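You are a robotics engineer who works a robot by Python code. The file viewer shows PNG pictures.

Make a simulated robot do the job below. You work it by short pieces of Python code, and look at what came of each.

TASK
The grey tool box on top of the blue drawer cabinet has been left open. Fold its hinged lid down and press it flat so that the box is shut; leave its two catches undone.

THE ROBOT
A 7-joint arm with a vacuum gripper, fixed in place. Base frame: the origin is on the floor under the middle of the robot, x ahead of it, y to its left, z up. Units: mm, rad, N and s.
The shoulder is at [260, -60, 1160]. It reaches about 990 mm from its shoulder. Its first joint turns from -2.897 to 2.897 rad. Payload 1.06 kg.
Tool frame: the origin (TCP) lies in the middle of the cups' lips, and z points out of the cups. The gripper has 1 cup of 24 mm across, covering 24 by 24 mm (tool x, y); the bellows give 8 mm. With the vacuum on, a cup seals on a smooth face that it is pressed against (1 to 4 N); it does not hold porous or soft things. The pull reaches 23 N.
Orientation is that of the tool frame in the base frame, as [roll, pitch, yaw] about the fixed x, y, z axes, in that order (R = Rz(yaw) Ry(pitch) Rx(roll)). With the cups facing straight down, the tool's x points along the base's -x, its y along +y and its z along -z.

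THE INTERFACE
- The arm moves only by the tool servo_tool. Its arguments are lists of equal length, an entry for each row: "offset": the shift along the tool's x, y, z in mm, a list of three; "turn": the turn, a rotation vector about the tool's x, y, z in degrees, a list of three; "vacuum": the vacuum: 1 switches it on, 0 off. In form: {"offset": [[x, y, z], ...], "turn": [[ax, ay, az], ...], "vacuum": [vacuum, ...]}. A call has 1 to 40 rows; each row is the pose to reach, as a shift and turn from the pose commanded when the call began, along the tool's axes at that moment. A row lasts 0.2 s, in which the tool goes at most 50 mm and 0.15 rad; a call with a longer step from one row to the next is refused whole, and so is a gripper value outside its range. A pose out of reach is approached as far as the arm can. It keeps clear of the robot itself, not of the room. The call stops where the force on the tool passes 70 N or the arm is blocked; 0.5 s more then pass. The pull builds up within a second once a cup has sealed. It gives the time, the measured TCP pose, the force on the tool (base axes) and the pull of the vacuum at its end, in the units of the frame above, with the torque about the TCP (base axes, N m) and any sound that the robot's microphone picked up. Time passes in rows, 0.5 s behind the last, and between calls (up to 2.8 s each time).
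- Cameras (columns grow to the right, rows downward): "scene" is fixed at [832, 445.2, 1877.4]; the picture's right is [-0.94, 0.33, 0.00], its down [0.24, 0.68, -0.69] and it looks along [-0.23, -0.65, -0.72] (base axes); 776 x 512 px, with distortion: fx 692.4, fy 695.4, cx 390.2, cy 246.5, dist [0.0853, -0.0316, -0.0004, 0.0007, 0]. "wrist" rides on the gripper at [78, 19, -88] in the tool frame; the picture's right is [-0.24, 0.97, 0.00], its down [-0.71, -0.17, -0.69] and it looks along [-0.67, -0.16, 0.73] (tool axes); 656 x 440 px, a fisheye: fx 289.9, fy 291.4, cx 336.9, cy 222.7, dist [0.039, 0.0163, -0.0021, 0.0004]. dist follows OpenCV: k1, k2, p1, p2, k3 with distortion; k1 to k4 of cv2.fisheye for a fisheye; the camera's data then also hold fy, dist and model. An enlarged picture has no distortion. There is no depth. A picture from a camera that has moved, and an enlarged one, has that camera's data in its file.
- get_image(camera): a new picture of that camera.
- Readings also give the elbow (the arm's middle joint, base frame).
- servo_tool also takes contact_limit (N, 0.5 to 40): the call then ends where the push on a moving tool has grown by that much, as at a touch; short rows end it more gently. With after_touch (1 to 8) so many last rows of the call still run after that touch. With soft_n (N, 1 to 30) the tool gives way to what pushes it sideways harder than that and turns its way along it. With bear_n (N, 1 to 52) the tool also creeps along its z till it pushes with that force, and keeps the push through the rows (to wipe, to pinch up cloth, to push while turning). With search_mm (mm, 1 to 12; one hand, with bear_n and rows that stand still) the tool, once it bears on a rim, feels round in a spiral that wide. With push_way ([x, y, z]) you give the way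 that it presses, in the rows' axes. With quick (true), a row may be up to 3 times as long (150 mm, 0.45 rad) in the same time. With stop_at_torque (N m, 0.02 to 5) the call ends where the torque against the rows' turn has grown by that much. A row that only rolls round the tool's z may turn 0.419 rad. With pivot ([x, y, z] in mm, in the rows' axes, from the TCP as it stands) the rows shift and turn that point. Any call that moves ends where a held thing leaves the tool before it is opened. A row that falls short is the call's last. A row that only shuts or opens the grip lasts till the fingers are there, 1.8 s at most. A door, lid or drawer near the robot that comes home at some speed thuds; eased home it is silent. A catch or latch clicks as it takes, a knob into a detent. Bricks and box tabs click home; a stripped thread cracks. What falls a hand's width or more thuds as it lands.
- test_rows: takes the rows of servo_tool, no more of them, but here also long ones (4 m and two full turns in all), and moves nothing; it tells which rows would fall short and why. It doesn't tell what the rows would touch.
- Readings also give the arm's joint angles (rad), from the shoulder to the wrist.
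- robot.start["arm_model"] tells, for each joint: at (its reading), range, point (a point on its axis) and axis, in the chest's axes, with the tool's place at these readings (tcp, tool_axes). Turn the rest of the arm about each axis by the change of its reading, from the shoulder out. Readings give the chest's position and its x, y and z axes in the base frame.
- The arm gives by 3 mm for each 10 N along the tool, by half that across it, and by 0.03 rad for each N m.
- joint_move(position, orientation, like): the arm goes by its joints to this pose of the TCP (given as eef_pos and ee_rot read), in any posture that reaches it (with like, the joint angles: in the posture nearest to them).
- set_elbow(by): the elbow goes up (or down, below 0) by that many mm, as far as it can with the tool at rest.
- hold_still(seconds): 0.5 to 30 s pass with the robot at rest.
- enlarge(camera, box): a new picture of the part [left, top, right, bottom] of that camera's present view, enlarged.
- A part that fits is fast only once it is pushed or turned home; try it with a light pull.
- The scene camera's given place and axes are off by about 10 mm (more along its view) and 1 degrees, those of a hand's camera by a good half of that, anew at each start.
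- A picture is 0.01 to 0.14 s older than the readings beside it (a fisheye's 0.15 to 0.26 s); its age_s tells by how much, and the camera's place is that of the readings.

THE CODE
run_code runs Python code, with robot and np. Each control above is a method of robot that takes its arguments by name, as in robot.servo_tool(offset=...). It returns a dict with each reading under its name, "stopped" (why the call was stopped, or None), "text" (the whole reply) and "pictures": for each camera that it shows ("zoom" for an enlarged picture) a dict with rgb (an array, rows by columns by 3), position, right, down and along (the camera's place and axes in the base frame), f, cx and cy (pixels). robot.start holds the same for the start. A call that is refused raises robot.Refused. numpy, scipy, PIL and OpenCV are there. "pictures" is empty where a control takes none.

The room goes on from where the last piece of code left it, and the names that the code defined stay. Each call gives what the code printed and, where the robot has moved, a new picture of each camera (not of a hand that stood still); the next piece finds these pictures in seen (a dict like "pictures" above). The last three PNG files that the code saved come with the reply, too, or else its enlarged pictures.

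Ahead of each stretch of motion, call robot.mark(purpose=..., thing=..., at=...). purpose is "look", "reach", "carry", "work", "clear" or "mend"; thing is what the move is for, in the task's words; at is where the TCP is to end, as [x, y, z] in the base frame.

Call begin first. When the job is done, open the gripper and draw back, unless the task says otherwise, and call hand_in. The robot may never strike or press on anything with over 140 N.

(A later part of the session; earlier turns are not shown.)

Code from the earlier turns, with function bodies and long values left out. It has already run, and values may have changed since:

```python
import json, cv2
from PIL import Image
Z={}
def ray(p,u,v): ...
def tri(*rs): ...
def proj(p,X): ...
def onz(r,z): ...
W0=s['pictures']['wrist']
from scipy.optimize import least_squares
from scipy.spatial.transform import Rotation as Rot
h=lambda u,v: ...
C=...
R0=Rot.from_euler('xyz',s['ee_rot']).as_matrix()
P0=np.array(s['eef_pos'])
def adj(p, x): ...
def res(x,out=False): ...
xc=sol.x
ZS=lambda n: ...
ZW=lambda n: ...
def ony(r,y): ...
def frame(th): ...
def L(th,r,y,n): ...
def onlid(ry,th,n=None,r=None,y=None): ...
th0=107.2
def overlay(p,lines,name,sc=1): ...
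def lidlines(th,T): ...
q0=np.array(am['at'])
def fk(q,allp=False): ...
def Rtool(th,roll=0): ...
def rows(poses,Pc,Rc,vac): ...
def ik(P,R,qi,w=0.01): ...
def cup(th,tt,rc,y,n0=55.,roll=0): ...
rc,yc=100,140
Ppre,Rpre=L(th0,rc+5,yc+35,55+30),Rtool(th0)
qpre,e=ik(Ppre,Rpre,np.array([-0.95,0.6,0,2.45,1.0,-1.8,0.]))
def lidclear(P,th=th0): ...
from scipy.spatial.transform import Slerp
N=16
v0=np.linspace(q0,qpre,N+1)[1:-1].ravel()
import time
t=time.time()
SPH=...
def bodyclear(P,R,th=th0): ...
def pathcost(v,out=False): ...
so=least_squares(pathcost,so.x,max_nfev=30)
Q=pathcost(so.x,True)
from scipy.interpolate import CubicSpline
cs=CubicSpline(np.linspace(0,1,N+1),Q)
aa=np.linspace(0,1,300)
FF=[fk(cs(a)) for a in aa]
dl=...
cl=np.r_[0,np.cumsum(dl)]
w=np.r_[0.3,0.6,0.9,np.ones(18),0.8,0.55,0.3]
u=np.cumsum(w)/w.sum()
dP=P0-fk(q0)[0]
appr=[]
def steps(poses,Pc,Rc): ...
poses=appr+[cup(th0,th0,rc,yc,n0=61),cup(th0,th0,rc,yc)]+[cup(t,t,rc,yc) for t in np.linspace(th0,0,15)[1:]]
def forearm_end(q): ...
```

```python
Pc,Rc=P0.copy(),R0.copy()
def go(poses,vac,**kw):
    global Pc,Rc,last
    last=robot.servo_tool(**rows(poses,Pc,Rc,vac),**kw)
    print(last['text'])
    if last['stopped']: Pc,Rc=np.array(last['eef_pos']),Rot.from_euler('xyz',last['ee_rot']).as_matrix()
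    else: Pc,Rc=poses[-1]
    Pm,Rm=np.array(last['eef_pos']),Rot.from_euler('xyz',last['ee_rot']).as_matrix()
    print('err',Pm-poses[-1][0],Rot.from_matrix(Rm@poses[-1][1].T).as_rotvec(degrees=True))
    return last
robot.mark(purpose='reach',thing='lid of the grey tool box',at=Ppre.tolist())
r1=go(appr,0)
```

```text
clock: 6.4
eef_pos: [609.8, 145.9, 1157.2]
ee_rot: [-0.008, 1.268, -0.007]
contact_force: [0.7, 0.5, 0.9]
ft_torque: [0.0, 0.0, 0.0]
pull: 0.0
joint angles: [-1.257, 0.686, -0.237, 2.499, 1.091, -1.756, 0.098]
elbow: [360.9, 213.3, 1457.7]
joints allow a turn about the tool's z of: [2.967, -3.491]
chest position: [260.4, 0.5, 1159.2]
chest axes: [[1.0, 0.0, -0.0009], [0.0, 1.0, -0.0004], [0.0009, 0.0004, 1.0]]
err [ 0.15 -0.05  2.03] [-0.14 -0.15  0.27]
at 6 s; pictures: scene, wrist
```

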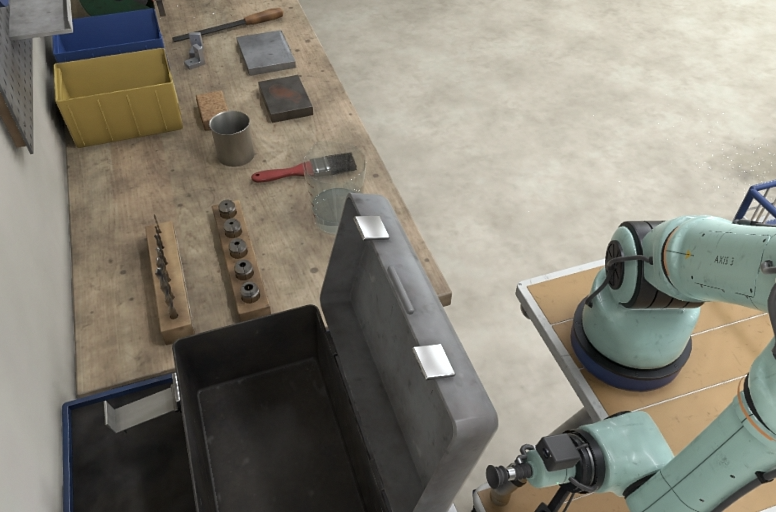

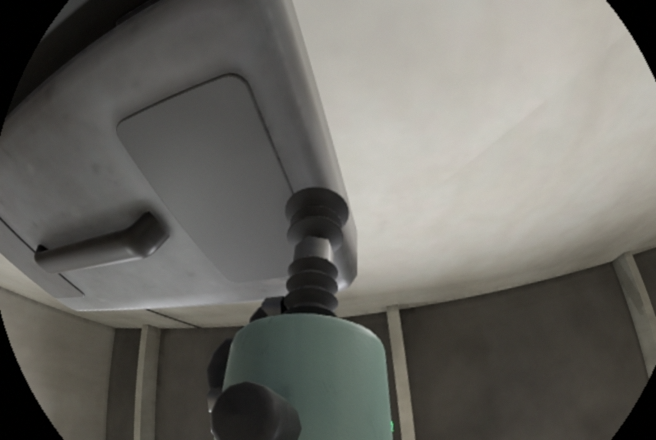

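```python
W1=seen['wrist'];S1=seen['scene']
pw=adj(W1,xc[6:]);print(W1['position'],np.array(r1['eef_pos'])+Rot.from_euler('xyz',r1['ee_rot']).apply([78,19,-88]))
def padl(th): return [([L(th,r,sg*y,55) for r,y in [(30,89),(183,89),(183,161),(30,161),(30,89)]],(0,255,255)) for sg in (1,-1)]
circ=[L(th0,rc+12.5*np.cos(a),yc+12.5*np.sin(a),55) for a in np.linspace(0,2*np.pi,20)]
overlay(pw,lidlines(th0,53)[:2]+padl(th0)+[(circ,(255,0,255))],'o1.png',2)
for n in [52,55,58]:
    print(n,[onlid(ray(pw,*u),th0,n=n)[:2].round(1) for u in [(170,97),(215,78),(262,121),(285,175),(135,164),(200,252),(255,282),(20,237),(70,282),(70,297)]])
r=robot.enlarge(camera='scene',box=[420,410,560,512]);Z['s9']=r['pictures']['zoom']
Pm,Rm=np.array(r1['eef_pos']),Rot.from_euler('xyz',r1['ee_rot']).as_matrix()
overlay(ZS('s9'),[([Pm+Rm@np.array([12.5*np.cos(a),12.5*np.sin(a),0]) for a in np.linspace(0,2*np.pi,20)],(255,0,255))]+lidlines(th0,53),'o2.png',1)
```

```text
[ 547.6  163.8 1056. ] [ 549.05  164.62 1056.46]
52 [array([ 50.7, 119.8]), array([ 50.6, 144.2]), array([ 75.7, 156.7]), array([105.9, 157.2]), array([75.1, 78.6]), array([147.6,  79.4]), array([186.5, 103.3]), array([  91.5, -110.5]), array([ 158.4, -105. ]), array([ 182.2, -140.7])]
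55 [array([ 50.3, 121.8]), array([ 50.2, 145.6]), array([ 74.6, 157.8]), array([104.1, 158.3]), array([74.1, 81.6]), array([144.7,  82.5]), array([182.7, 105.7]), array([  90.1, -102.7]), array([155.3, -97.4]), array([ 178.5, -132.2])]
58 [array([ 49.9, 123.8]), array([ 49.8, 147. ]), array([ 73.6, 158.9]), array([102.3, 159.4]), array([73. , 84.6]), array([141.9,  85.5]), array([178.9, 108.2]), array([ 88.6, -94.9]), array([152.1, -89.8]), array([ 174.8, -123.7])]
at 6 s; pictures: o1.png, o2.png
```

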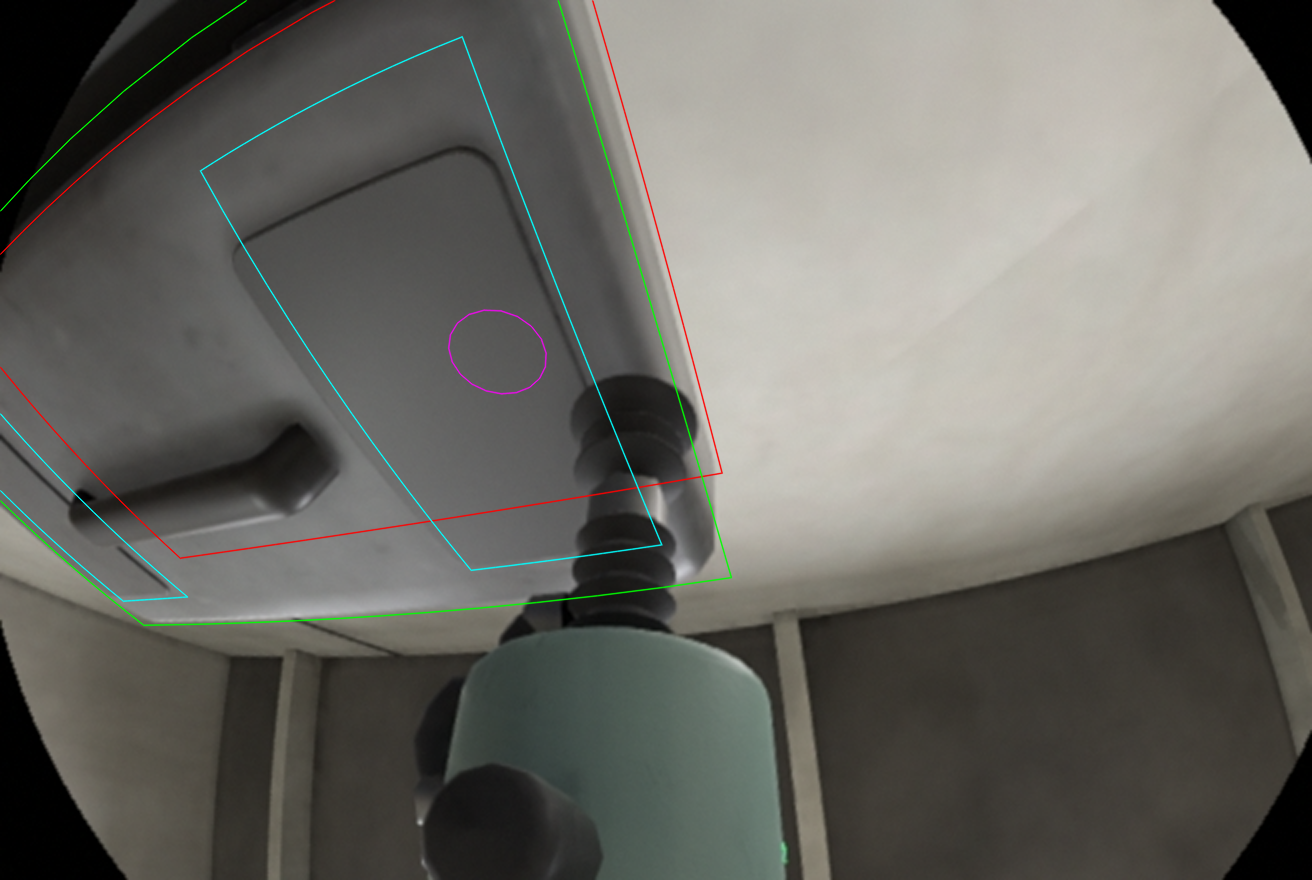

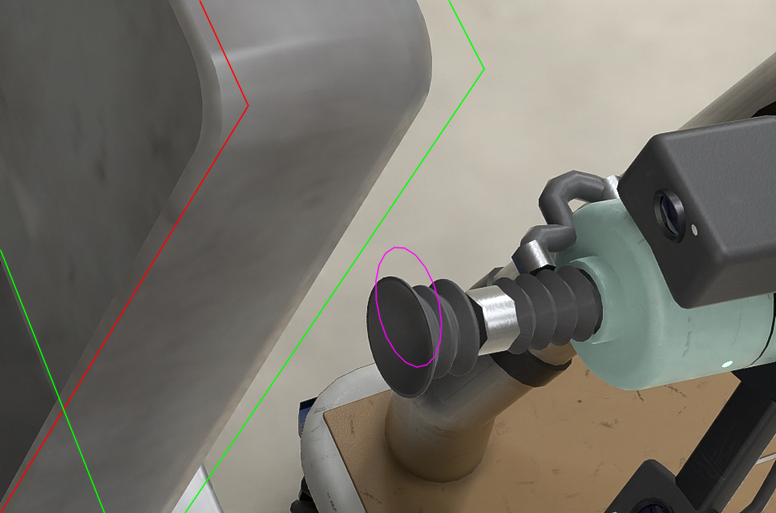

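```python
for name,cam,box in [('w5','wrist',[100,50,330,300]),('w6','wrist',[0,180,190,330]),('w7','wrist',[270,170,370,270])]:
    r=robot.enlarge(camera=cam,box=box)
    p=r['pictures']['zoom']; Z[name]=p
    print(name,p['position'],p['f'],p['cx'],p['cy'])
    Image.fromarray((255*(p['rgb']/255.)**0.65).astype(np.uint8)).resize((1312,1312),Image.LANCZOS).save(name+'.png')
print(r['text'])
```

```text
w5 [ 547.6  163.8 1056. ] 555.3 657.3 468.0
w6 [ 547.6  163.8 1056. ] 274.6 588.9 66.8
w7 [ 547.6  163.8 1056. ] 1861.0 440.5 345.7
6.42 times; it has an f, cx and cy of its own
at 6 s; pictures: w5.png, w6.png, w7.png
```

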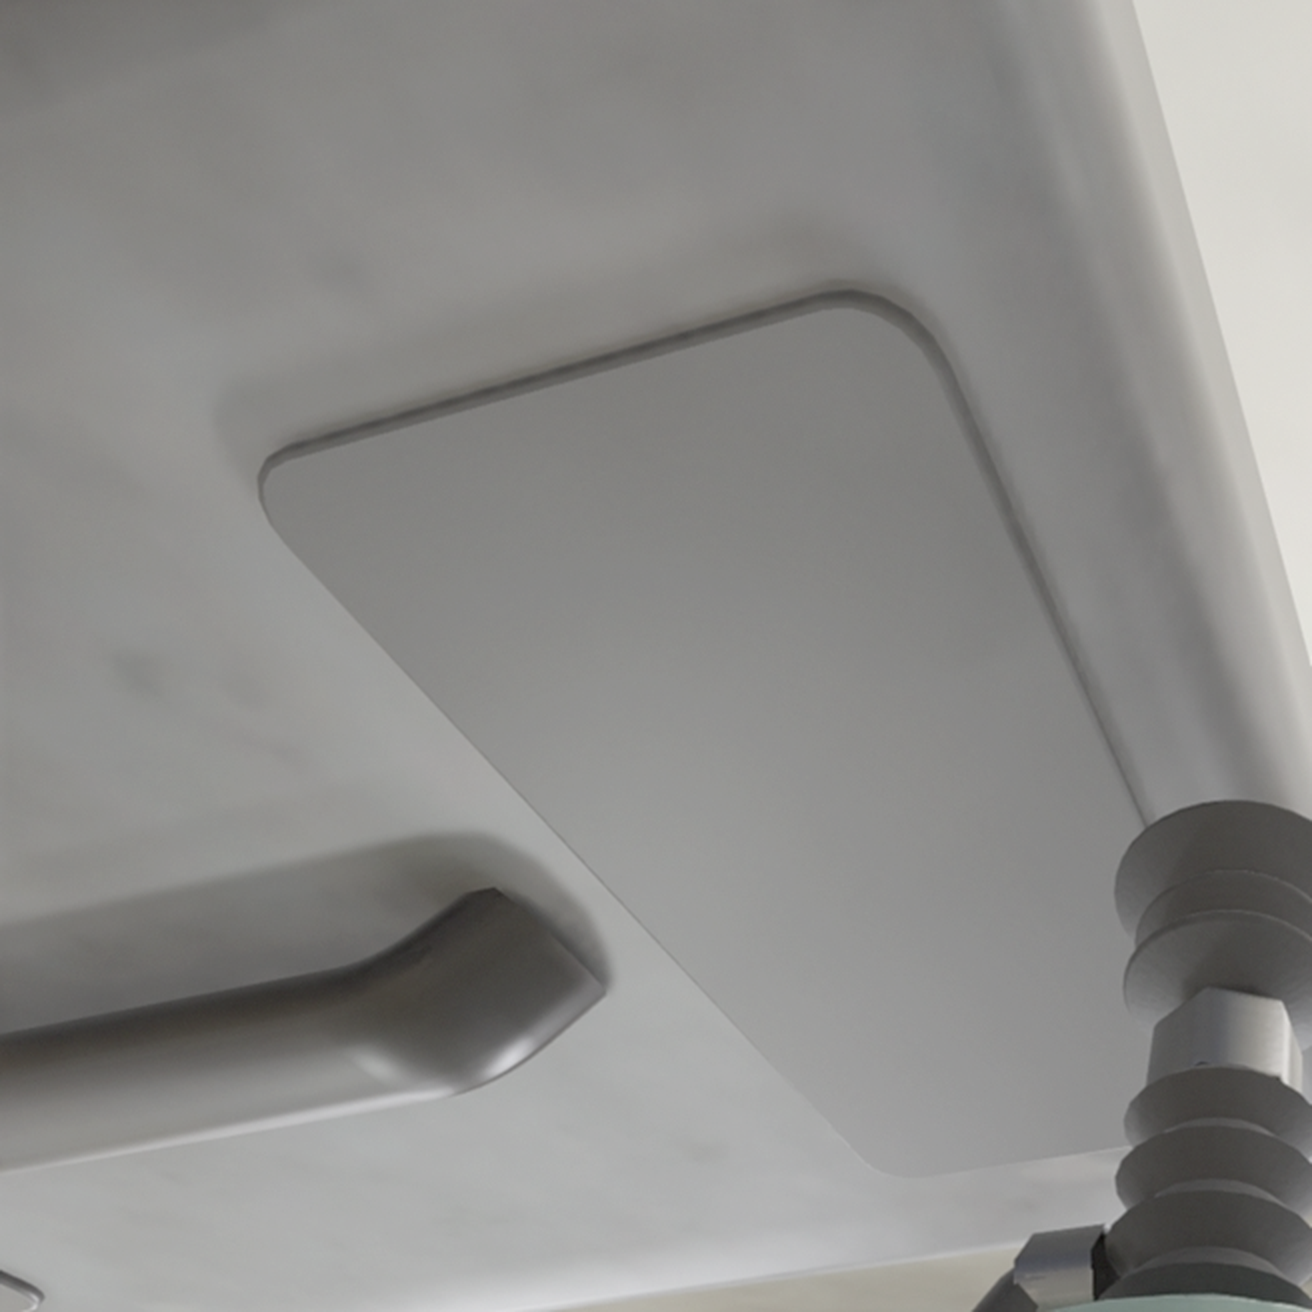

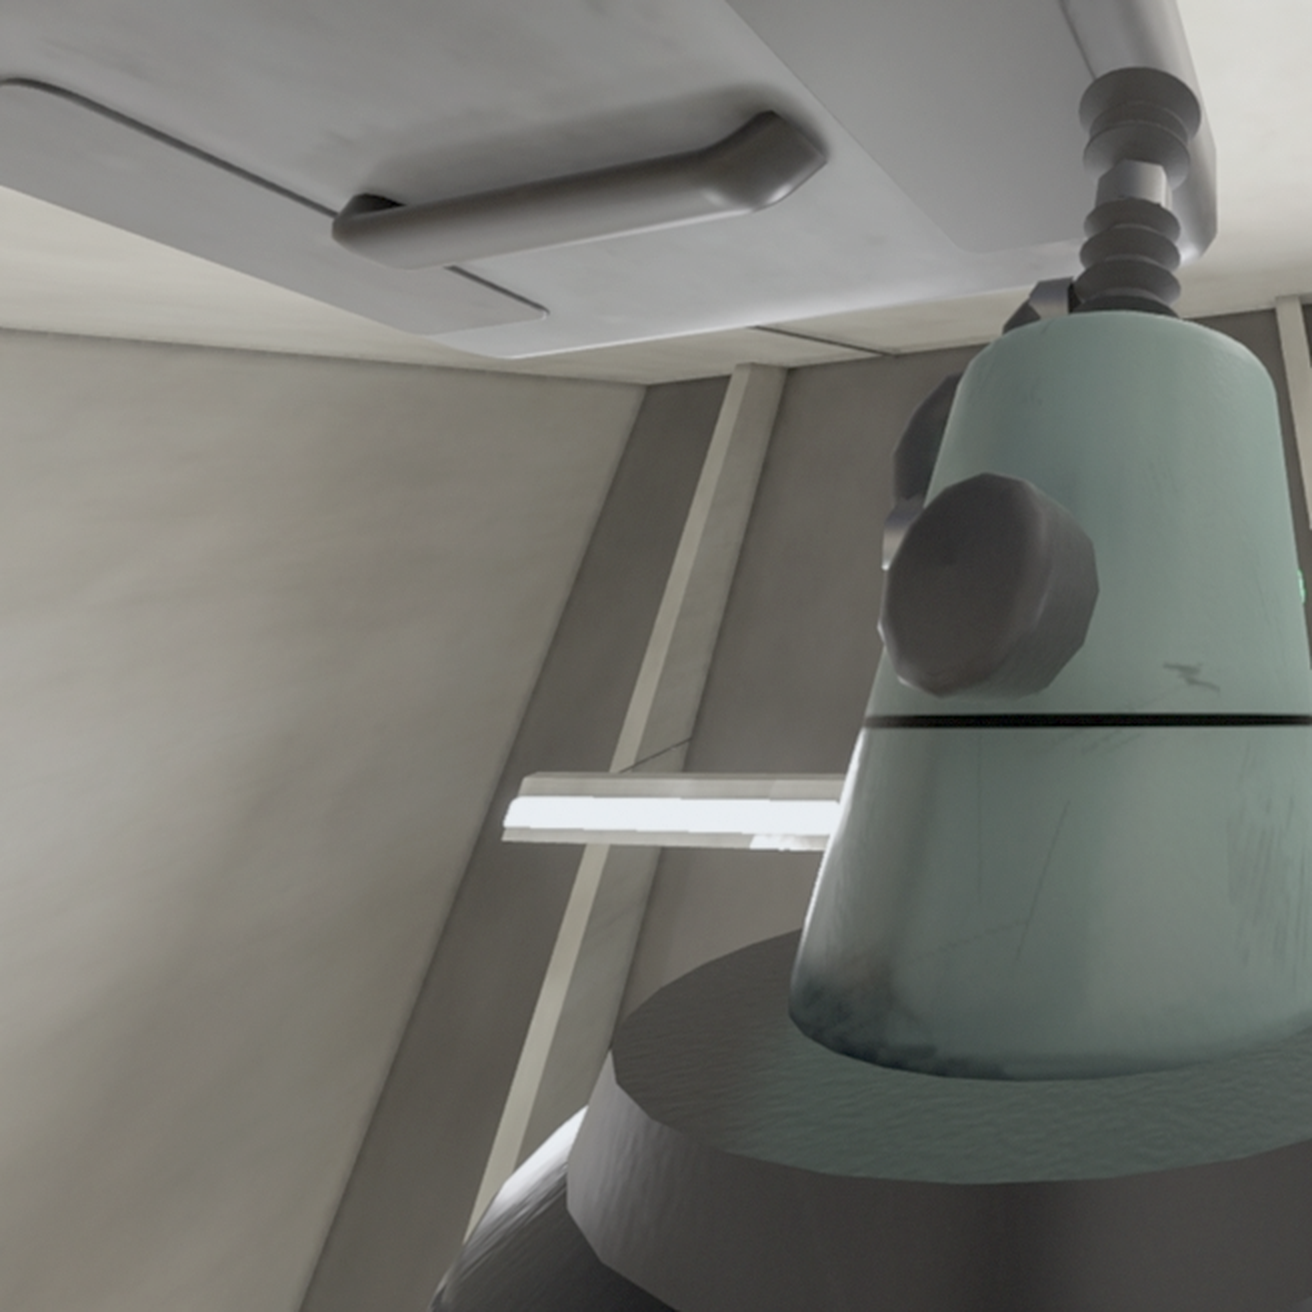

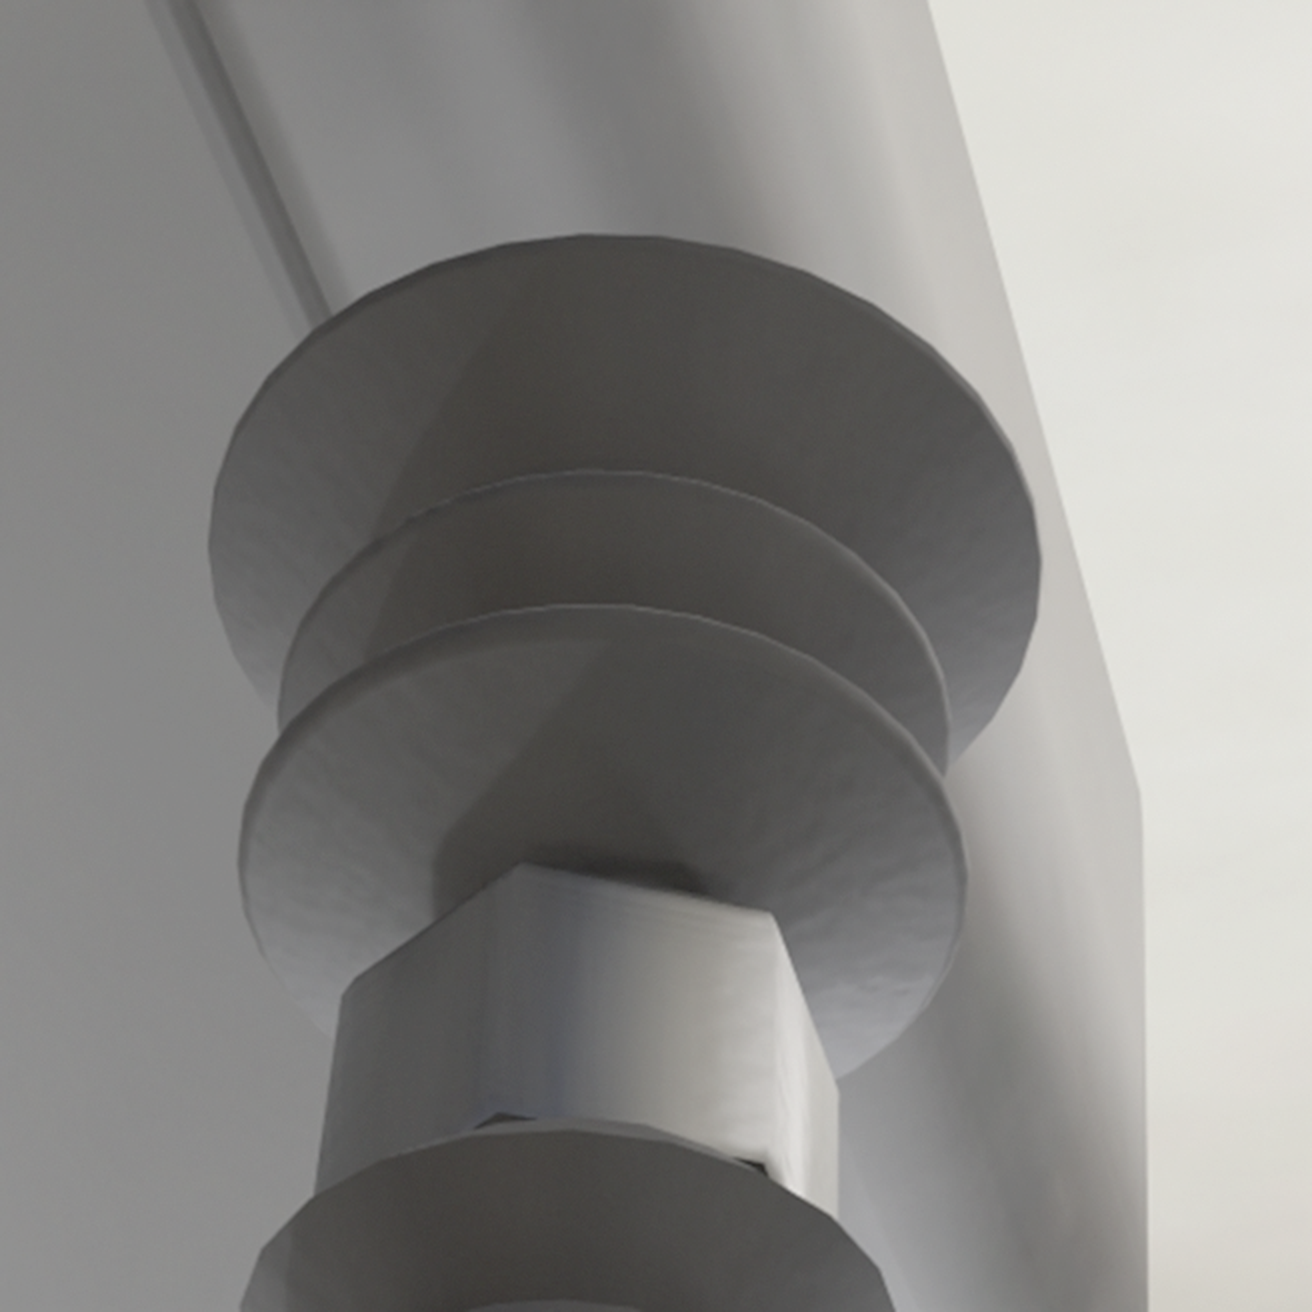

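```python
Aw=lambda p:np.stack([p['right'],p['down'],p['along']],1)
Atool=R0.T@Aw(W0); ctool=R0.T@(W0['position']-P0); print(ctool)
R1m=Rot.from_matrix(Aw(W1)@Atool.T).as_matrix(); P1m=W1['position']-R1m@ctool; print(P1m,Pm,Rot.from_matrix(R1m@Rm.T).as_rotvec(degrees=True))
LN=[('w5','r0',1,[h(320,451),h(800,313)]),('w5','y1',1,[h(958,400),h(1135,815)]),('w5','y0',1,[h(330,592),h(830,1122)]),('w5','r1',1,[h(950,1174),h(1120,1148)]),
('w6','y0',-1,[h(90,108),h(320,215),h(520,303)]),('w6','r1',-1,[h(460,331),h(530,320)]),
('w1','r1',-1,[(130,350),(285,318)]),('w1','y0',-1,[(298,255),(298,305)]),('w1','r0',-1,[(160,274),(280,248)]),('w1','y1',-1,[(112,343),(142,287)]),
('w2','r1',1,[(220,287),(355,258)]),('w2','y0',1,[(130,263),(195,286)]),('w2','y1',1,[(255,234),(350,251)]),('w2','r0',1,[(130,251),(215,231)])]
names=['Hx','Hy','Hz','yaw','th','pn','r0','r1','y0','y1','D','Wd','k0','k1','kr','kn','ky0','ky1','cr']
g0=np.array([721,-29.5,1080,-0.004,107.2,55,40,174,86,160,211,180,82,122,217,16.5,82,122,12.3])
def full(v,out=False):
    x=v[:12];e0=v[12:18];e1=v[18:24];g=dict(zip(names,v[24:]))
    def cam(n):
        if n[0]=='s': return adj(Z[n],x[:6])
        return adj(adj(Z[n],e1 if n in('w5','w6','w7') else e0),x[6:])
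    Hh=np.array([g['Hx'],g['Hy'],g['Hz']]);Rz=Rot.from_euler('z',g['yaw']).as_matrix()
    def LL(th,r,y,n):
        t=np.radians(th);return Hh+Rz@np.array([r*np.cos(t)-n*np.sin(t),y,r*np.sin(t)+n*np.cos(t)])
    def line(n,A,B,pts,sg):
        a,b=proj(cam(n),[A,B]);d=(b-a)/np.linalg.norm(b-a)
        return [(d[0]*(p[1]-a[1])-d[1]*(p[0]-a[0]))/sg for p in pts]
    r={};X={};r['pts']=[]
    for n,a,ua,b,ub in C:
        pa,pb=cam(a),cam(b)
        if n[0] in 'AB':
            yy={'A-':-g['ky1'],'A+':-g['ky0'],'B-':g['ky0'],'B+':g['ky1']}[n[0]+n[2]]
            P=LL(g['th'],g['kr'],yy,g['kn'] if n[1]=='-' else -g['kn']);sg=1.5
        else: P,_=tri(ray(pa,*ua),ray(pb,*ub));sg=1
        X[n]=P;r['pts']+=list((proj(pa,P)[0]-ua)/sg)+list((proj(pb,P)[0]-ub)/sg)
    r['lev']=[]
    for gg in [['k1','k2','k3','k4','k5']]:
        z=np.array([X[k][2] for k in gg]); r['lev']+=list((z-z.mean())/0.7)
    r['pad']=[]
    for n,k,sg,pts in LN:
        if k[0]=='r': A,B=LL(g['th'],g[k],sg*90,g['pn']),LL(g['th'],g[k],sg*160,g['pn'])
        else: A,B=LL(g['th'],50,sg*g[k],g['pn']),LL(g['th'],170,sg*g[k],g['pn'])
        r['pad']+=line(n,A,B,pts,1.5)
    r['hinge']=[]
    for n,u,yy in [('s6',(375,267),-g['k1']),('s6',(415,381),-g['k0']),('s8',(350,279),g['k0']),('s8',(398,414),g['k1'])]:
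        r['hinge']+=list((proj(cam(n),LL(0,0,yy,0))[0]-u)/3)
    r['rim']=[]
    for n,pts,sg in [('s7',[(291,150),(347,500)],4),('s2',[(461,500)],2),('w3',[h(800,529),h(1300,449)],2),('w2',[(10,560),(170,531)],2)]:
        r['rim']+=line(n,LL(0,g['D'],-150,0),LL(0,g['D'],150,0),pts,sg)
    for n,pts,sg,si in [('s7',[(400,29)],4,-1),('s6',[(200,143)],4,-1),('w2',[(203,440),(191,510)],2,1),('w5',[h(1138,10),h(1308,650)],2,2)]:
        th=g['th'] if si==2 else 0; si=np.sign(si)
        r['rim']+=line(n,LL(th,20,si*g['Wd'],0),LL(th,200,si*g['Wd'],0),pts,sg)
    a=np.linspace(0,2*np.pi,120);rg=g['cr']*np.stack([np.cos(a),np.sin(a),0*a],1)
    u4=proj(cam('s4'),P0+Aw(W0)@e0[:3]+rg@R0.T);u9=proj(cam('s9'),P1m+Aw(W1)@e1[:3]+rg@R1m.T);u7=proj(adj(Z['w7'],x[6:]),P1m+rg@R1m.T)
    r['cup']=[(u4[:,0].mean()-363)/4,(u4[:,1].max()-388)/4,(np.ptp(u4[:,0])-157)/2,(u9[:,0].mean()-400)/4,(u9[:,1].mean()-337)/4,(np.ptp(u9[:,1])-121)/2,
      (u7[:,0].mean()-312.3)/6,(np.ptp(u7[:,0])-416.5)/2,(u7[:,1].min()-117)/6]
    r['pri']=list(x[:3]/np.array([8,8,12]))+list(x[3:6]/0.012)+list(x[6:9]/5)+list(x[9:]/0.007)+list(e0[:3]/.8)+list(e0[3:]/.003)+list(e1[:3]/.8)+list(e1[3:]/.003)+[(g['cr']-12.2)/.4]
    return (r,g,X) if out else np.concatenate(list(r.values()))
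v0=np.r_[xc,np.zeros(12),g0];sc=np.r_[[1,1,1,.001,.001,.001]*4,1,1,1,.001,.1,np.ones(14)]
so2=least_squares(full,v0,x_scale=sc,max_nfev=25,loss='soft_l1');rr,g,X=full(so2.x,True)
print(so2.cost,so2.x[:24].reshape(4,6)*[1,1,1,57.3,57.3,57.3]);print({k:round(float(v),3) for k,v in g.items()})
for k,v in rr.items(): print(k,np.array(v).round(1))
```

```text
[ 76.79  17.6  -87.46]
[ 608.55  146.41 1155.18] [ 609.8  145.9 1157.2] [0.04 0.21 0.  ]
37.38231523588372 [[-0.62 -7.78 10.27 -0.2   0.08 -0.22]
 [ 7.42  0.68  6.43 -0.08  0.52  0.02]
 [-0.3  -0.31  0.04  0.25 -0.03 -0.02]
 [ 0.34 -0.17  0.29 -0.12  0.11  0.03]]
{'Hx': 713.192, 'Hy': -30.094, 'Hz': 1080.305, 'yaw': -0.001, 'th': 105.924, 'pn': 52.772, 'r0': 48.043, 'r1': 175.466, 'y0': 90.078, 'y1': 160.886, 'D': 212.287, 'Wd': 180.226, 'k0': 81.704, 'k1': 120.795, 'kr': 217.594, 'kn': 16.187, 'ky0': 81.48, 'ky1': 119.907, 'cr': 12.39}
pts [-0.2 -0.3  0.2 -0.3 -0.2 -0.3  0.2 -0.2 -0.1 -0.2  0.1 -0.2 -0.1 -0.1  0.1 -0.1 -0.  -0.   0.  -0.   0.1  0.2 -0.1  0.1  0.1  0.1 -0.1  0.1  0.1  0.1 -0.1  0.1 -0.2
 -0.1  0.1 -0.3 -0.2 -0.3  0.4 -0.3  0.   0.  -0.1  0.1 -0.1  0.   0.1 -0.2  0.   0.1 -0.2  0.1  0.2  0.2 -0.1  0.1  0.1  0.1 -0.   0.  -0.  -0.   0.1 -0.1 -0.2 -0.1
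  0.2 -0.3 -0.6  0.1 -0.5  1.6  0.7 -0.1  0.5  0.3 -0.6 -0.7 -0.5 -0.2 -1.4  0.2 -0.4 -0.3 -0.5  0.2  0.2  0.3 -0.  -0.5  0.4 -0.4 -0.8 -0.  -0.9  0.3]
lev [-0.3 -0.1  0.8  0.7 -1.2]
pad [ 0.6 -0.3 -0.7  0.9  1.7 -1.3 -0.1 -0.2  0.1  0.8 -0.1  0.8  0.9 -0.5 -1.1  0.2  0.2  2.1  1.7 -0.9  0.8  1.1  0.9 -0.6  1.  -0.5  1.  -2.9 -3.6]
hinge [ 3.8  0.7  3.6  0.   3.8 -0.   3.9  0.4]
rim [-0.1 -0.2 -0.6  0.3  1.2  1.  -0.1 -0.4  0.   0.1 -0.3 -0.1 -0. ]
cup [ 0.2  0.  -0.   0.1  0.1 -0.2 -0.   0.   0.3]
pri [-0.1 -1.   0.9 -0.3  0.1 -0.3  1.5  0.1  1.3 -0.2  1.3  0.1 -0.4 -0.4  0.1  1.5 -0.2 -0.1  0.4 -0.2  0.4 -0.7  0.6  0.2  0.5]
at 6 s; pictures: none, as the robot has not moved
```

```python
import inspect
LN=[l for l in LN if not (l[0]=='w2' and l[1]=='r0')]
names=['Hx','Hy','Hz','yaw','th','pn','r0','r1','y0','y1','D','Wd','k0','k1','kr','kn','ky0','ky1','cr','kc','rz','ln']
PT0=(P0+W0['position']-R0@[78,19,-88])/2; PT1=(Pm+W1['position']-R1m@[78,19,-88])/2
def full(v,out=False):
    x=v[:12];e0=v[12:18];e1=v[18:24];t0=v[24:27];t1=v[27:30];g=dict(zip(names,v[30:]))
    cams={n:(adj(Z[n],x[:6]) if n[0]=='s' else adj(adj(Z[n],e1 if n in('w5','w6','w7') else e0),x[6:])) for n in Z}
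    cam=cams.get
    Hh=np.array([g['Hx'],g['Hy'],g['Hz']]);Rz=Rot.from_euler('z',g['yaw']).as_matrix()
    def LL(th,r,y,n):
        t=np.radians(th);return Hh+Rz@np.array([r*np.cos(t)-n*np.sin(t),y,r*np.sin(t)+n*np.cos(t)])
    def line(n,A,B,pts,sg):
        a,b=proj(cam(n),[A,B]);d=(b-a)/np.linalg.norm(b-a)
        return [(d[0]*(p[1]-a[1])-d[1]*(p[0]-a[0]))/sg for p in pts]
    r={};X={};r['pts']=[]
    for n,a,ua,b,ub in C:
        pa,pb=cam(a),cam(b)
        if n[0] in 'AB':
            yy={'A-':-g['ky1'],'A+':-g['ky0'],'B-':g['ky0'],'B+':g['ky1']}[n[0]+n[2]]
            P=LL(g['th'],g['kr'],yy,g['kc']+(g['kn'] if n[1]=='-' else -g['kn']));sg=1.5
        else: P,_=tri(ray(pa,*ua),ray(pb,*ub));sg=0.6
        X[n]=P;r['pts']+=list((proj(pa,P)[0]-ua)/sg)+list((proj(pb,P)[0]-ub)/sg)
    z=np.array([X[k][2] for k in ['k1','k2','k3','k4','k5']]); r['lev']=list((z-z.mean())/0.7)
    r['pad']=[]
    for n,k,sg,pts in LN:
        if k[0]=='r': A,B=LL(g['th'],g[k],sg*90,g['pn']),LL(g['th'],g[k],sg*160,g['pn'])
        else: A,B=LL(g['th'],50,sg*g[k],g['pn']),LL(g['th'],170,sg*g[k],g['pn'])
        r['pad']+=line(n,A,B,pts,1.5)
    r['hinge']=[]
    for n,u,yy in [('s6',(375,267),-g['k1']),('s6',(415,381),-g['k0']),('s8',(350,279),g['k0']),('s8',(398,414),g['k1'])]:
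        r['hinge']+=list((proj(cam(n),LL(0,0,yy,0))[0]-u)/3)
    r['rim']=[]
    for n,pts,sg in [('s7',[(291,150),(347,500)],4),('s2',[(461,500)],2),('w3',[h(800,529),h(1300,449)],2),('w2',[(10,560),(170,531)],2)]:
        r['rim']+=line(n,LL(0,g['D'],-150,g['rz']),LL(0,g['D'],150,g['rz']),pts,sg)
    for n,pts,sg,si in [('s7',[(400,29)],4,-1),('s6',[(200,143)],4,-1),('w2',[(203,440),(191,510)],2,1),('w5',[h(1138,10),h(1308,650)],2,2),('s9',[(155,262),(40,437)],5,2)]:
        th,nn=(g['th'],g['ln']) if si==2 else (0,g['rz']); si=np.sign(si)
        r['rim']+=line(n,LL(th,20,si*g['Wd'],nn),LL(th,200,si*g['Wd'],nn),pts,sg)
    r['rim']+=line('s1',LL(g['th'],20,-g['Wd'],g['ln']),LL(g['th'],200,-g['Wd'],g['ln']),[(233,60),(180,255)],1.5)
    a=np.linspace(0,2*np.pi,120);rg=g['cr']*np.stack([np.cos(a),np.sin(a),0*a],1)
    u4=proj(cam('s4'),PT0+t0+rg@R0.T);u9=proj(cam('s9'),PT1+t1+rg@R1m.T);u7=proj(adj(Z['w7'],x[6:]),W1['position']-R1m@[78,19,-88]+rg@R1m.T)
    r['cup']=[(u4[:,0].mean()-363)/4,(u4[:,1].max()-388)/4,(np.ptp(u4[:,0])-157)/2,(u9[:,0].mean()-400)/4,(u9[:,1].mean()-337)/4,(np.ptp(u9[:,1])-121)/2,
      (u7[:,0].mean()-312.3)/8,(np.ptp(u7[:,0])-416.5)/2,(u7[:,1].min()-117)/8]
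    r['pri']=list(x[:3]/np.array([8,8,12]))+list(x[3:6]/0.012)+list(x[6:9]/5)+list(x[9:]/0.007)+list(e0[:3]/.8)+list(e0[3:]/.003)+list(e1[:3]/.8)+list(e1[3:]/.003)+list(t0/.7)+list(t1/.7)+[(g['cr']-12.2)/.4,g['rz']/2,g['ln']/2,g['kc']/3]
    return (r,g,X) if out else np.concatenate(list(r.values()))
v0=np.r_[xc,np.zeros(18),g0,0,0,0];sc=np.r_[[1,1,1,.001,.001,.001]*4,np.ones(6),1,1,1,.001,.1,np.ones(17)]
so2=least_squares(full,v0,x_scale=sc,max_nfev=25);rr,g,X=full(so2.x,True)
print(so2.cost,so2.x[:24].reshape(4,6)*[1,1,1,57.3,57.3,57.3],so2.x[24:30]);sd=np.sqrt(np.diag(np.linalg.inv(so2.jac.T@so2.jac)))[30:]
print({k:(round(float(v),3),round(float(e),2)) for (k,v),e in zip(g.items(),sd)})
for k,v in rr.items(): print(k,np.array(v).round(1))
```

```text
21.339589722765762 [[ 0.36 -7.47 12.18 -0.13 -0.04 -0.27]
 [ 6.37  1.4   7.72  0.03  0.48 -0.07]
 [-0.07 -0.62 -0.42  0.1   0.03 -0.06]
 [ 0.1  -0.39  0.35 -0.    0.04  0.05]] [ 0.13 -0.1   0.    0.07 -0.01 -0.02]
{'Hx': (716.547, 1.04), 'Hy': (-30.992, 0.84), 'Hz': (1083.119, 1.59), 'yaw': (0.0, 0.0), 'th': (105.321, 0.22), 'pn': (57.628, 0.74), 'r0': (45.879, 1.69), 'r1': (172.78, 1.91), 'y0': (90.09, 0.43), 'y1': (160.606, 0.55), 'D': (208.559, 0.9), 'Wd': (179.034, 0.64), 'k0': (81.389, 0.68), 'k1': (120.415, 0.72), 'kr': (215.72, 1.05), 'kn': (16.118, 0.19), 'ky0': (81.386, 0.34), 'ky1': (119.697, 0.46), 'cr': (12.4, 0.1), 'kc': (6.118, 0.8), 'rz': (-0.741, 1.11), 'ln': (0.961, 0.77)}
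pts [-0.3 -0.5  0.3 -0.4 -0.3 -0.4  0.2 -0.3 -0.2 -0.2  0.1 -0.2 -0.1 -0.1  0.  -0.1  0.   0.  -0.   0.   0.3  0.3 -0.2  0.3  0.3  0.3 -0.2  0.3  0.2  0.2 -0.2  0.3 -0.1
 -0.   0.1 -0.2 -0.3 -0.5  0.5 -0.4  0.1  0.1 -0.2  0.1  0.1  0.1  0.1  0.2  0.1  0.2 -0.4  0.2  0.4  0.4 -0.2  0.3  0.2  0.3 -0.   0.1  0.   0.   0.1 -0.1 -0.2 -0.2
  0.3 -0.4 -0.2  0.1 -0.4  1.2  1.1 -0.1  0.5 -0.  -0.2 -0.5 -0.6 -0.9 -1.1  0.4 -0.4 -0.6 -0.1  0.1  0.5  0.3  0.3 -0.7  0.7 -0.4 -0.5  0.  -1.   0.1]
lev [-0.2 -0.2  0.6  0.7 -0.8]
pad [ 0.6 -0.5 -0.8  1.   0.8 -0.9  0.1 -0.1 -0.4  0.7  0.2  0.3  0.4  0.1 -0.4  0.2  0.3  0.6  0.3 -0.3  0.3  0.3 -0.   0.2  0.5  0.1  0.2]
hinge [ 0.4  0.5  0.1 -0.1  0.2 -0.1  0.2  0.4]
rim [ 0.3  0.1 -0.5 -0.2  0.5  0.5 -0.7 -0.4  0.1  0.3 -0.2 -0.2 -0.   1.4 -1.5  0.   0.3]
cup [ 0.2  0.   0.2  0.1 -0.1  0.1  0.1 -0.1  0.7]
pri [ 0.  -0.9  1.  -0.2 -0.1 -0.4  1.3  0.3  1.5  0.1  1.2 -0.2 -0.1 -0.8 -0.5  0.6  0.2 -0.3  0.1 -0.5  0.4 -0.   0.3  0.3  0.2 -0.1  0.   0.1 -0.  -0.   0.5 -0.4  0.5
  2. ]
at 6 s; pictures: none, as the robot has not moved
```

```python
xc=so2.x[:12];H=np.array([g['Hx'],g['Hy'],g['Hz']]);Rb=Rot.from_euler('z',g['yaw']).as_matrix();th0=105.2;pn=g['pn']
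print('now',frame(th0).T@(Pc-H))
def on(th,dn=0,dr=0,dy=0): return L(th,rc+dr,yc+dy,pn+dn),Rtool(th)
for rc,yc in [(115,141),(105,141),(98,141),(90,141)]:
    poses=[on(th0,12,0,12),on(th0,6,0,2),on(th0,3),on(th0,0)]+[on(t) for t in np.linspace(th0,0,36)[1:]]
    print(rc,yc,robot.test_rows(**rows(poses,Pc,Rc,0))['text'],ik(*on(th0,3),np.array(last['joint angles']))[0])
```

```text
now [ 97.54 176.97  84.22]
115 141 every row is in reach [-1.31  0.64 -0.43  2.57  0.98 -1.64  0.16]
105 141 every row is in reach [-1.19  0.64 -0.3   2.56  0.97 -1.71  0.13]
98 141 every row is in reach [-1.18  0.66 -0.29  2.55  0.97 -1.72  0.15]
90 141 every row is in reach [-1.17  0.69 -0.29  2.54  0.97 -1.73  0.17]
at 6 s; pictures: scene, wrist
```

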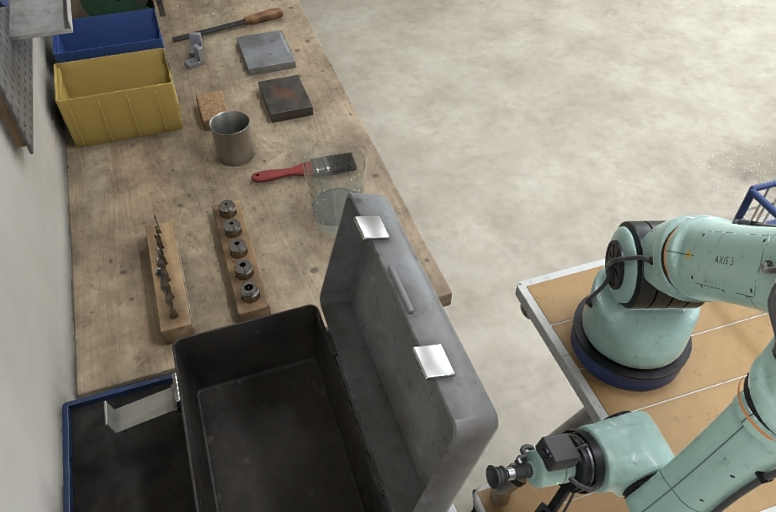

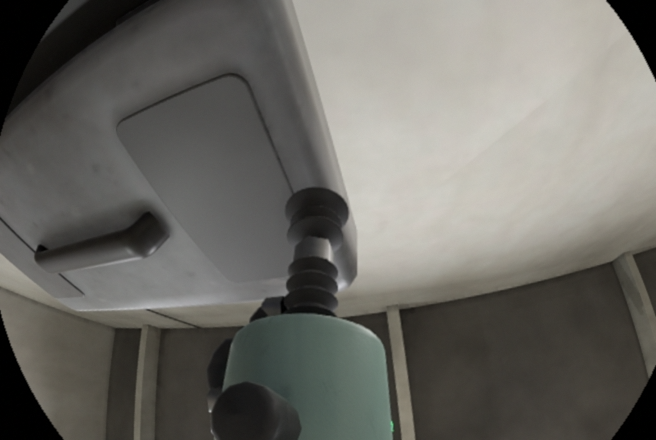

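```python
rc,yc=108,141
def blend(Ra,Rb_,a): return Slerp([0,1],Rot.from_matrix([Ra,Rb_]))(a).as_matrix()
Rg=Rtool(th0)
poses=[(on(th0,22,-8,28)[0],blend(Rc,Rg,.25)),(on(th0,15,-4,15)[0],blend(Rc,Rg,.6)),(on(th0,9,-1,5)[0],blend(Rc,Rg,.9)),on(th0,5,0,1),on(th0,2),on(th0,0),on(th0,-2),on(th0-.5,-3),on(th0-1.2,-3.5)]
robot.mark(purpose='reach',thing='lid of the grey tool box',at=poses[-1][0].tolist())
r2=go(poses,[0,0,0,1,1,1,1,1,1])
```

```text
clock: 8.5
eef_pos: [636.8, 110.8, 1175.7]
ee_rot: [-0.009, 1.324, -0.013]
contact_force: [0.4, -0.9, -4.6]
ft_torque: [-0.07, 0.0, -0.08]
pull: 23.0
joint angles: [-1.384, 0.665, -0.532, 2.55, 0.972, -1.557, 0.183]
elbow: [333.4, 213.1, 1466.0]
joints allow a turn about the tool's z of: [3.142, -3.84]
chest position: [259.9, 0.5, 1159.3]
chest axes: [[1.0, 0.0, -0.0005], [0.0, 1.0, -0.0004], [0.0005, 0.0004, 1.0]]
err [-1.06  0.81  0.88] [-0.13 -0.14 -0.26]
at 9 s; pictures: scene, wrist
```

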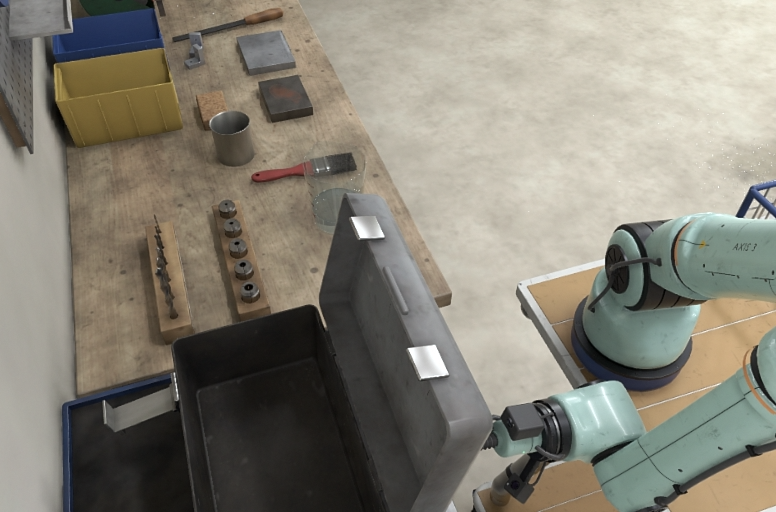

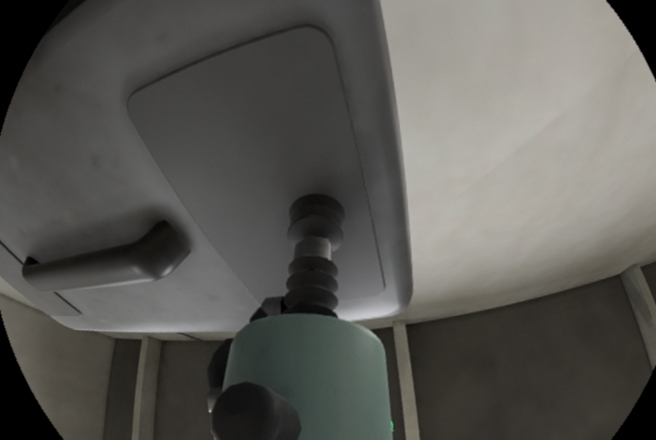

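```python
def shift(a,b,box):
    x0,y0,x1,y1=box
    A=cv2.cvtColor(a,cv2.COLOR_RGB2GRAY).astype(np.float32);B=cv2.cvtColor(b,cv2.COLOR_RGB2GRAY).astype(np.float32)
    m=cv2.matchTemplate(B,A[y0:y1,x0:x1],cv2.TM_CCOEFF_NORMED);_,v,_,(x,y)=cv2.minMaxLoc(m)
    sub=lambda l,c,r:0.5*(l-r)/(l-2*c+r)
    return np.array([x-x0+sub(*m[y,x-1:x+2]),y-y0+sub(*m[y-1:y+2,x]),v])
def boxcheck():
    p=robot.enlarge(camera='scene',box=[40,280,280,512])['pictures']['zoom']
    print('catch tip',shift(Z['s2']['rgb'],p['rgb'],(252,285,300,340)),'catch base',shift(Z['s2']['rgb'],p['rgb'],(400,230,432,298)),'cabinet',shift(Z['s2']['rgb'],p['rgb'],(155,250,215,310)),'(px, ~1.6 px/mm)')
    return p
boxcheck()
p=robot.enlarge(camera='scene',box=[290,180,530,400])['pictures']['zoom']
dB=shift(Z['s1']['rgb'],p['rgb'],(385,375,500,470));dA=shift(Z['s1']['rgb'],p['rgb'],(250,78,345,145));print(dA,dB)
for d in [1,2,3,4]:
    print(d,[proj(ZS('s1'),L(th0-d,215.7,y,6))[0]-proj(ZS('s1'),L(th0,215.7,y,6))[0] for y in (-100,100)])
W2=seen['wrist'];pw=adj(W2,xc[6:])
def padl(th): return [([L(th,r,sg*y,pn) for r,y in [(45.9,90),(172.8,90),(172.8,160.6),(45.9,160.6),(45.9,90)]],(0,255,255)) for sg in (1,-1)]
overlay(pw,padl(103.5),'o1.png',2)
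```

```text
catch tip [-2.91 -1.53  0.98] catch base [-2.89 -1.02  0.98] cabinet [-0.  0.  1.] (px, ~1.6 px/mm)
[-10.74   0.7    0.97] [-14.1    2.19   0.98]
1 [array([-6.79,  0.15]), array([-7.73,  0.88])]
2 [array([-13.64,   0.39]), array([-15.55,   1.86])]
3 [array([-20.54,   0.73]), array([-23.44,   2.94])]
4 [array([-27.5 ,   1.17]), array([-31.41,   4.11])]
at 9 s; pictures: o1.png
```

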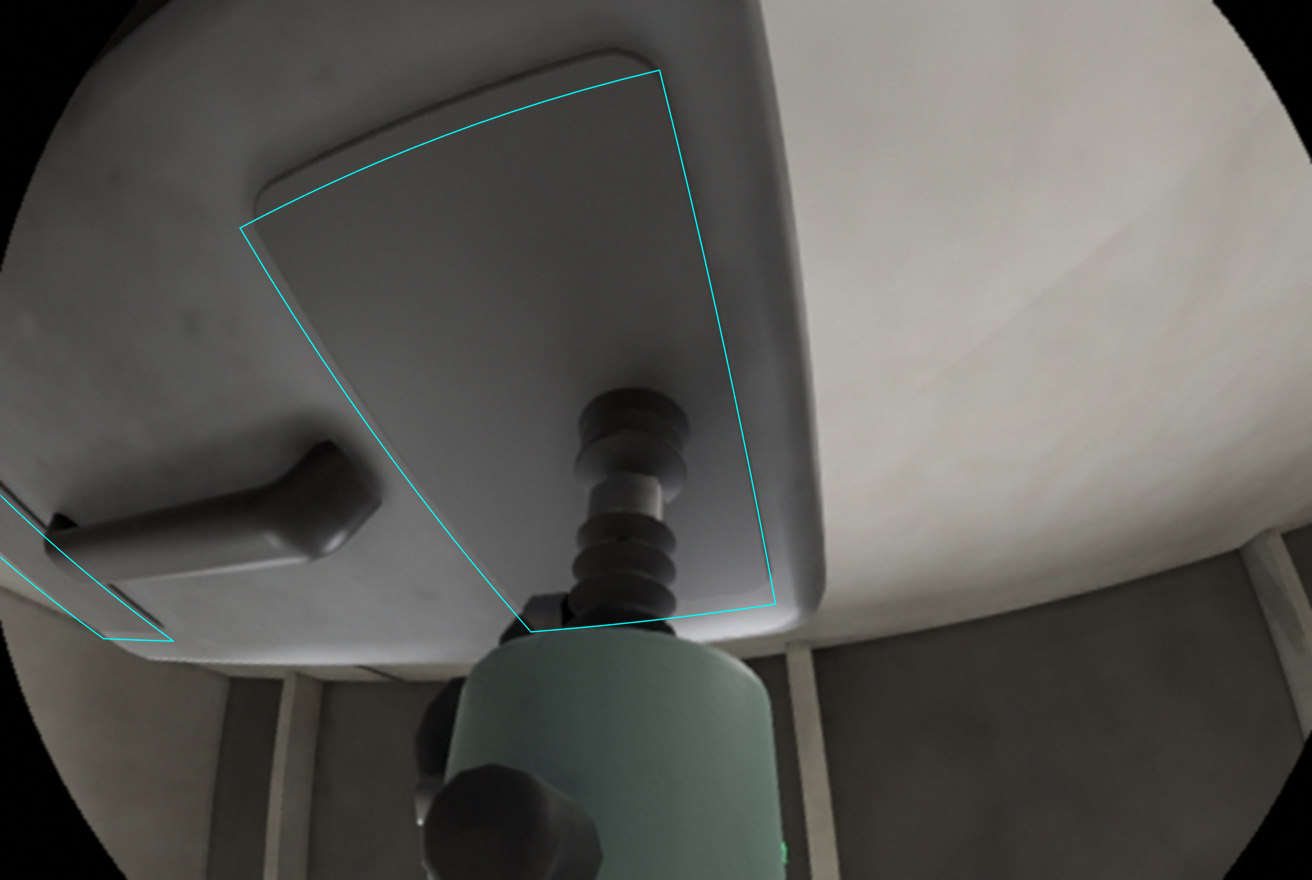

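```python
r=robot.enlarge(camera='wrist',box=[110,10,420,320]);p=r['pictures']['zoom'];Z['w8']=p
Image.fromarray((255*(p['rgb']/255.)**0.6).astype(np.uint8)).resize((1312,1312),Image.LANCZOS).save('w8.png')
R2m=Rot.from_matrix(Aw(W2)@Atool.T).as_matrix();P2m=W2['position']-R2m@[78,19,-88];print(P2m,Pc,r2['eef_pos'],Rot.from_matrix(R2m@Rc.T).as_rotvec(degrees=True))
```

```text
[ 638.99  109.51 1174.84] [ 637.86  109.99 1174.82] [636.8, 110.8, 1175.7] [-0.03 -0.05 -0.13]
at 9 s; pictures: w8.png
```

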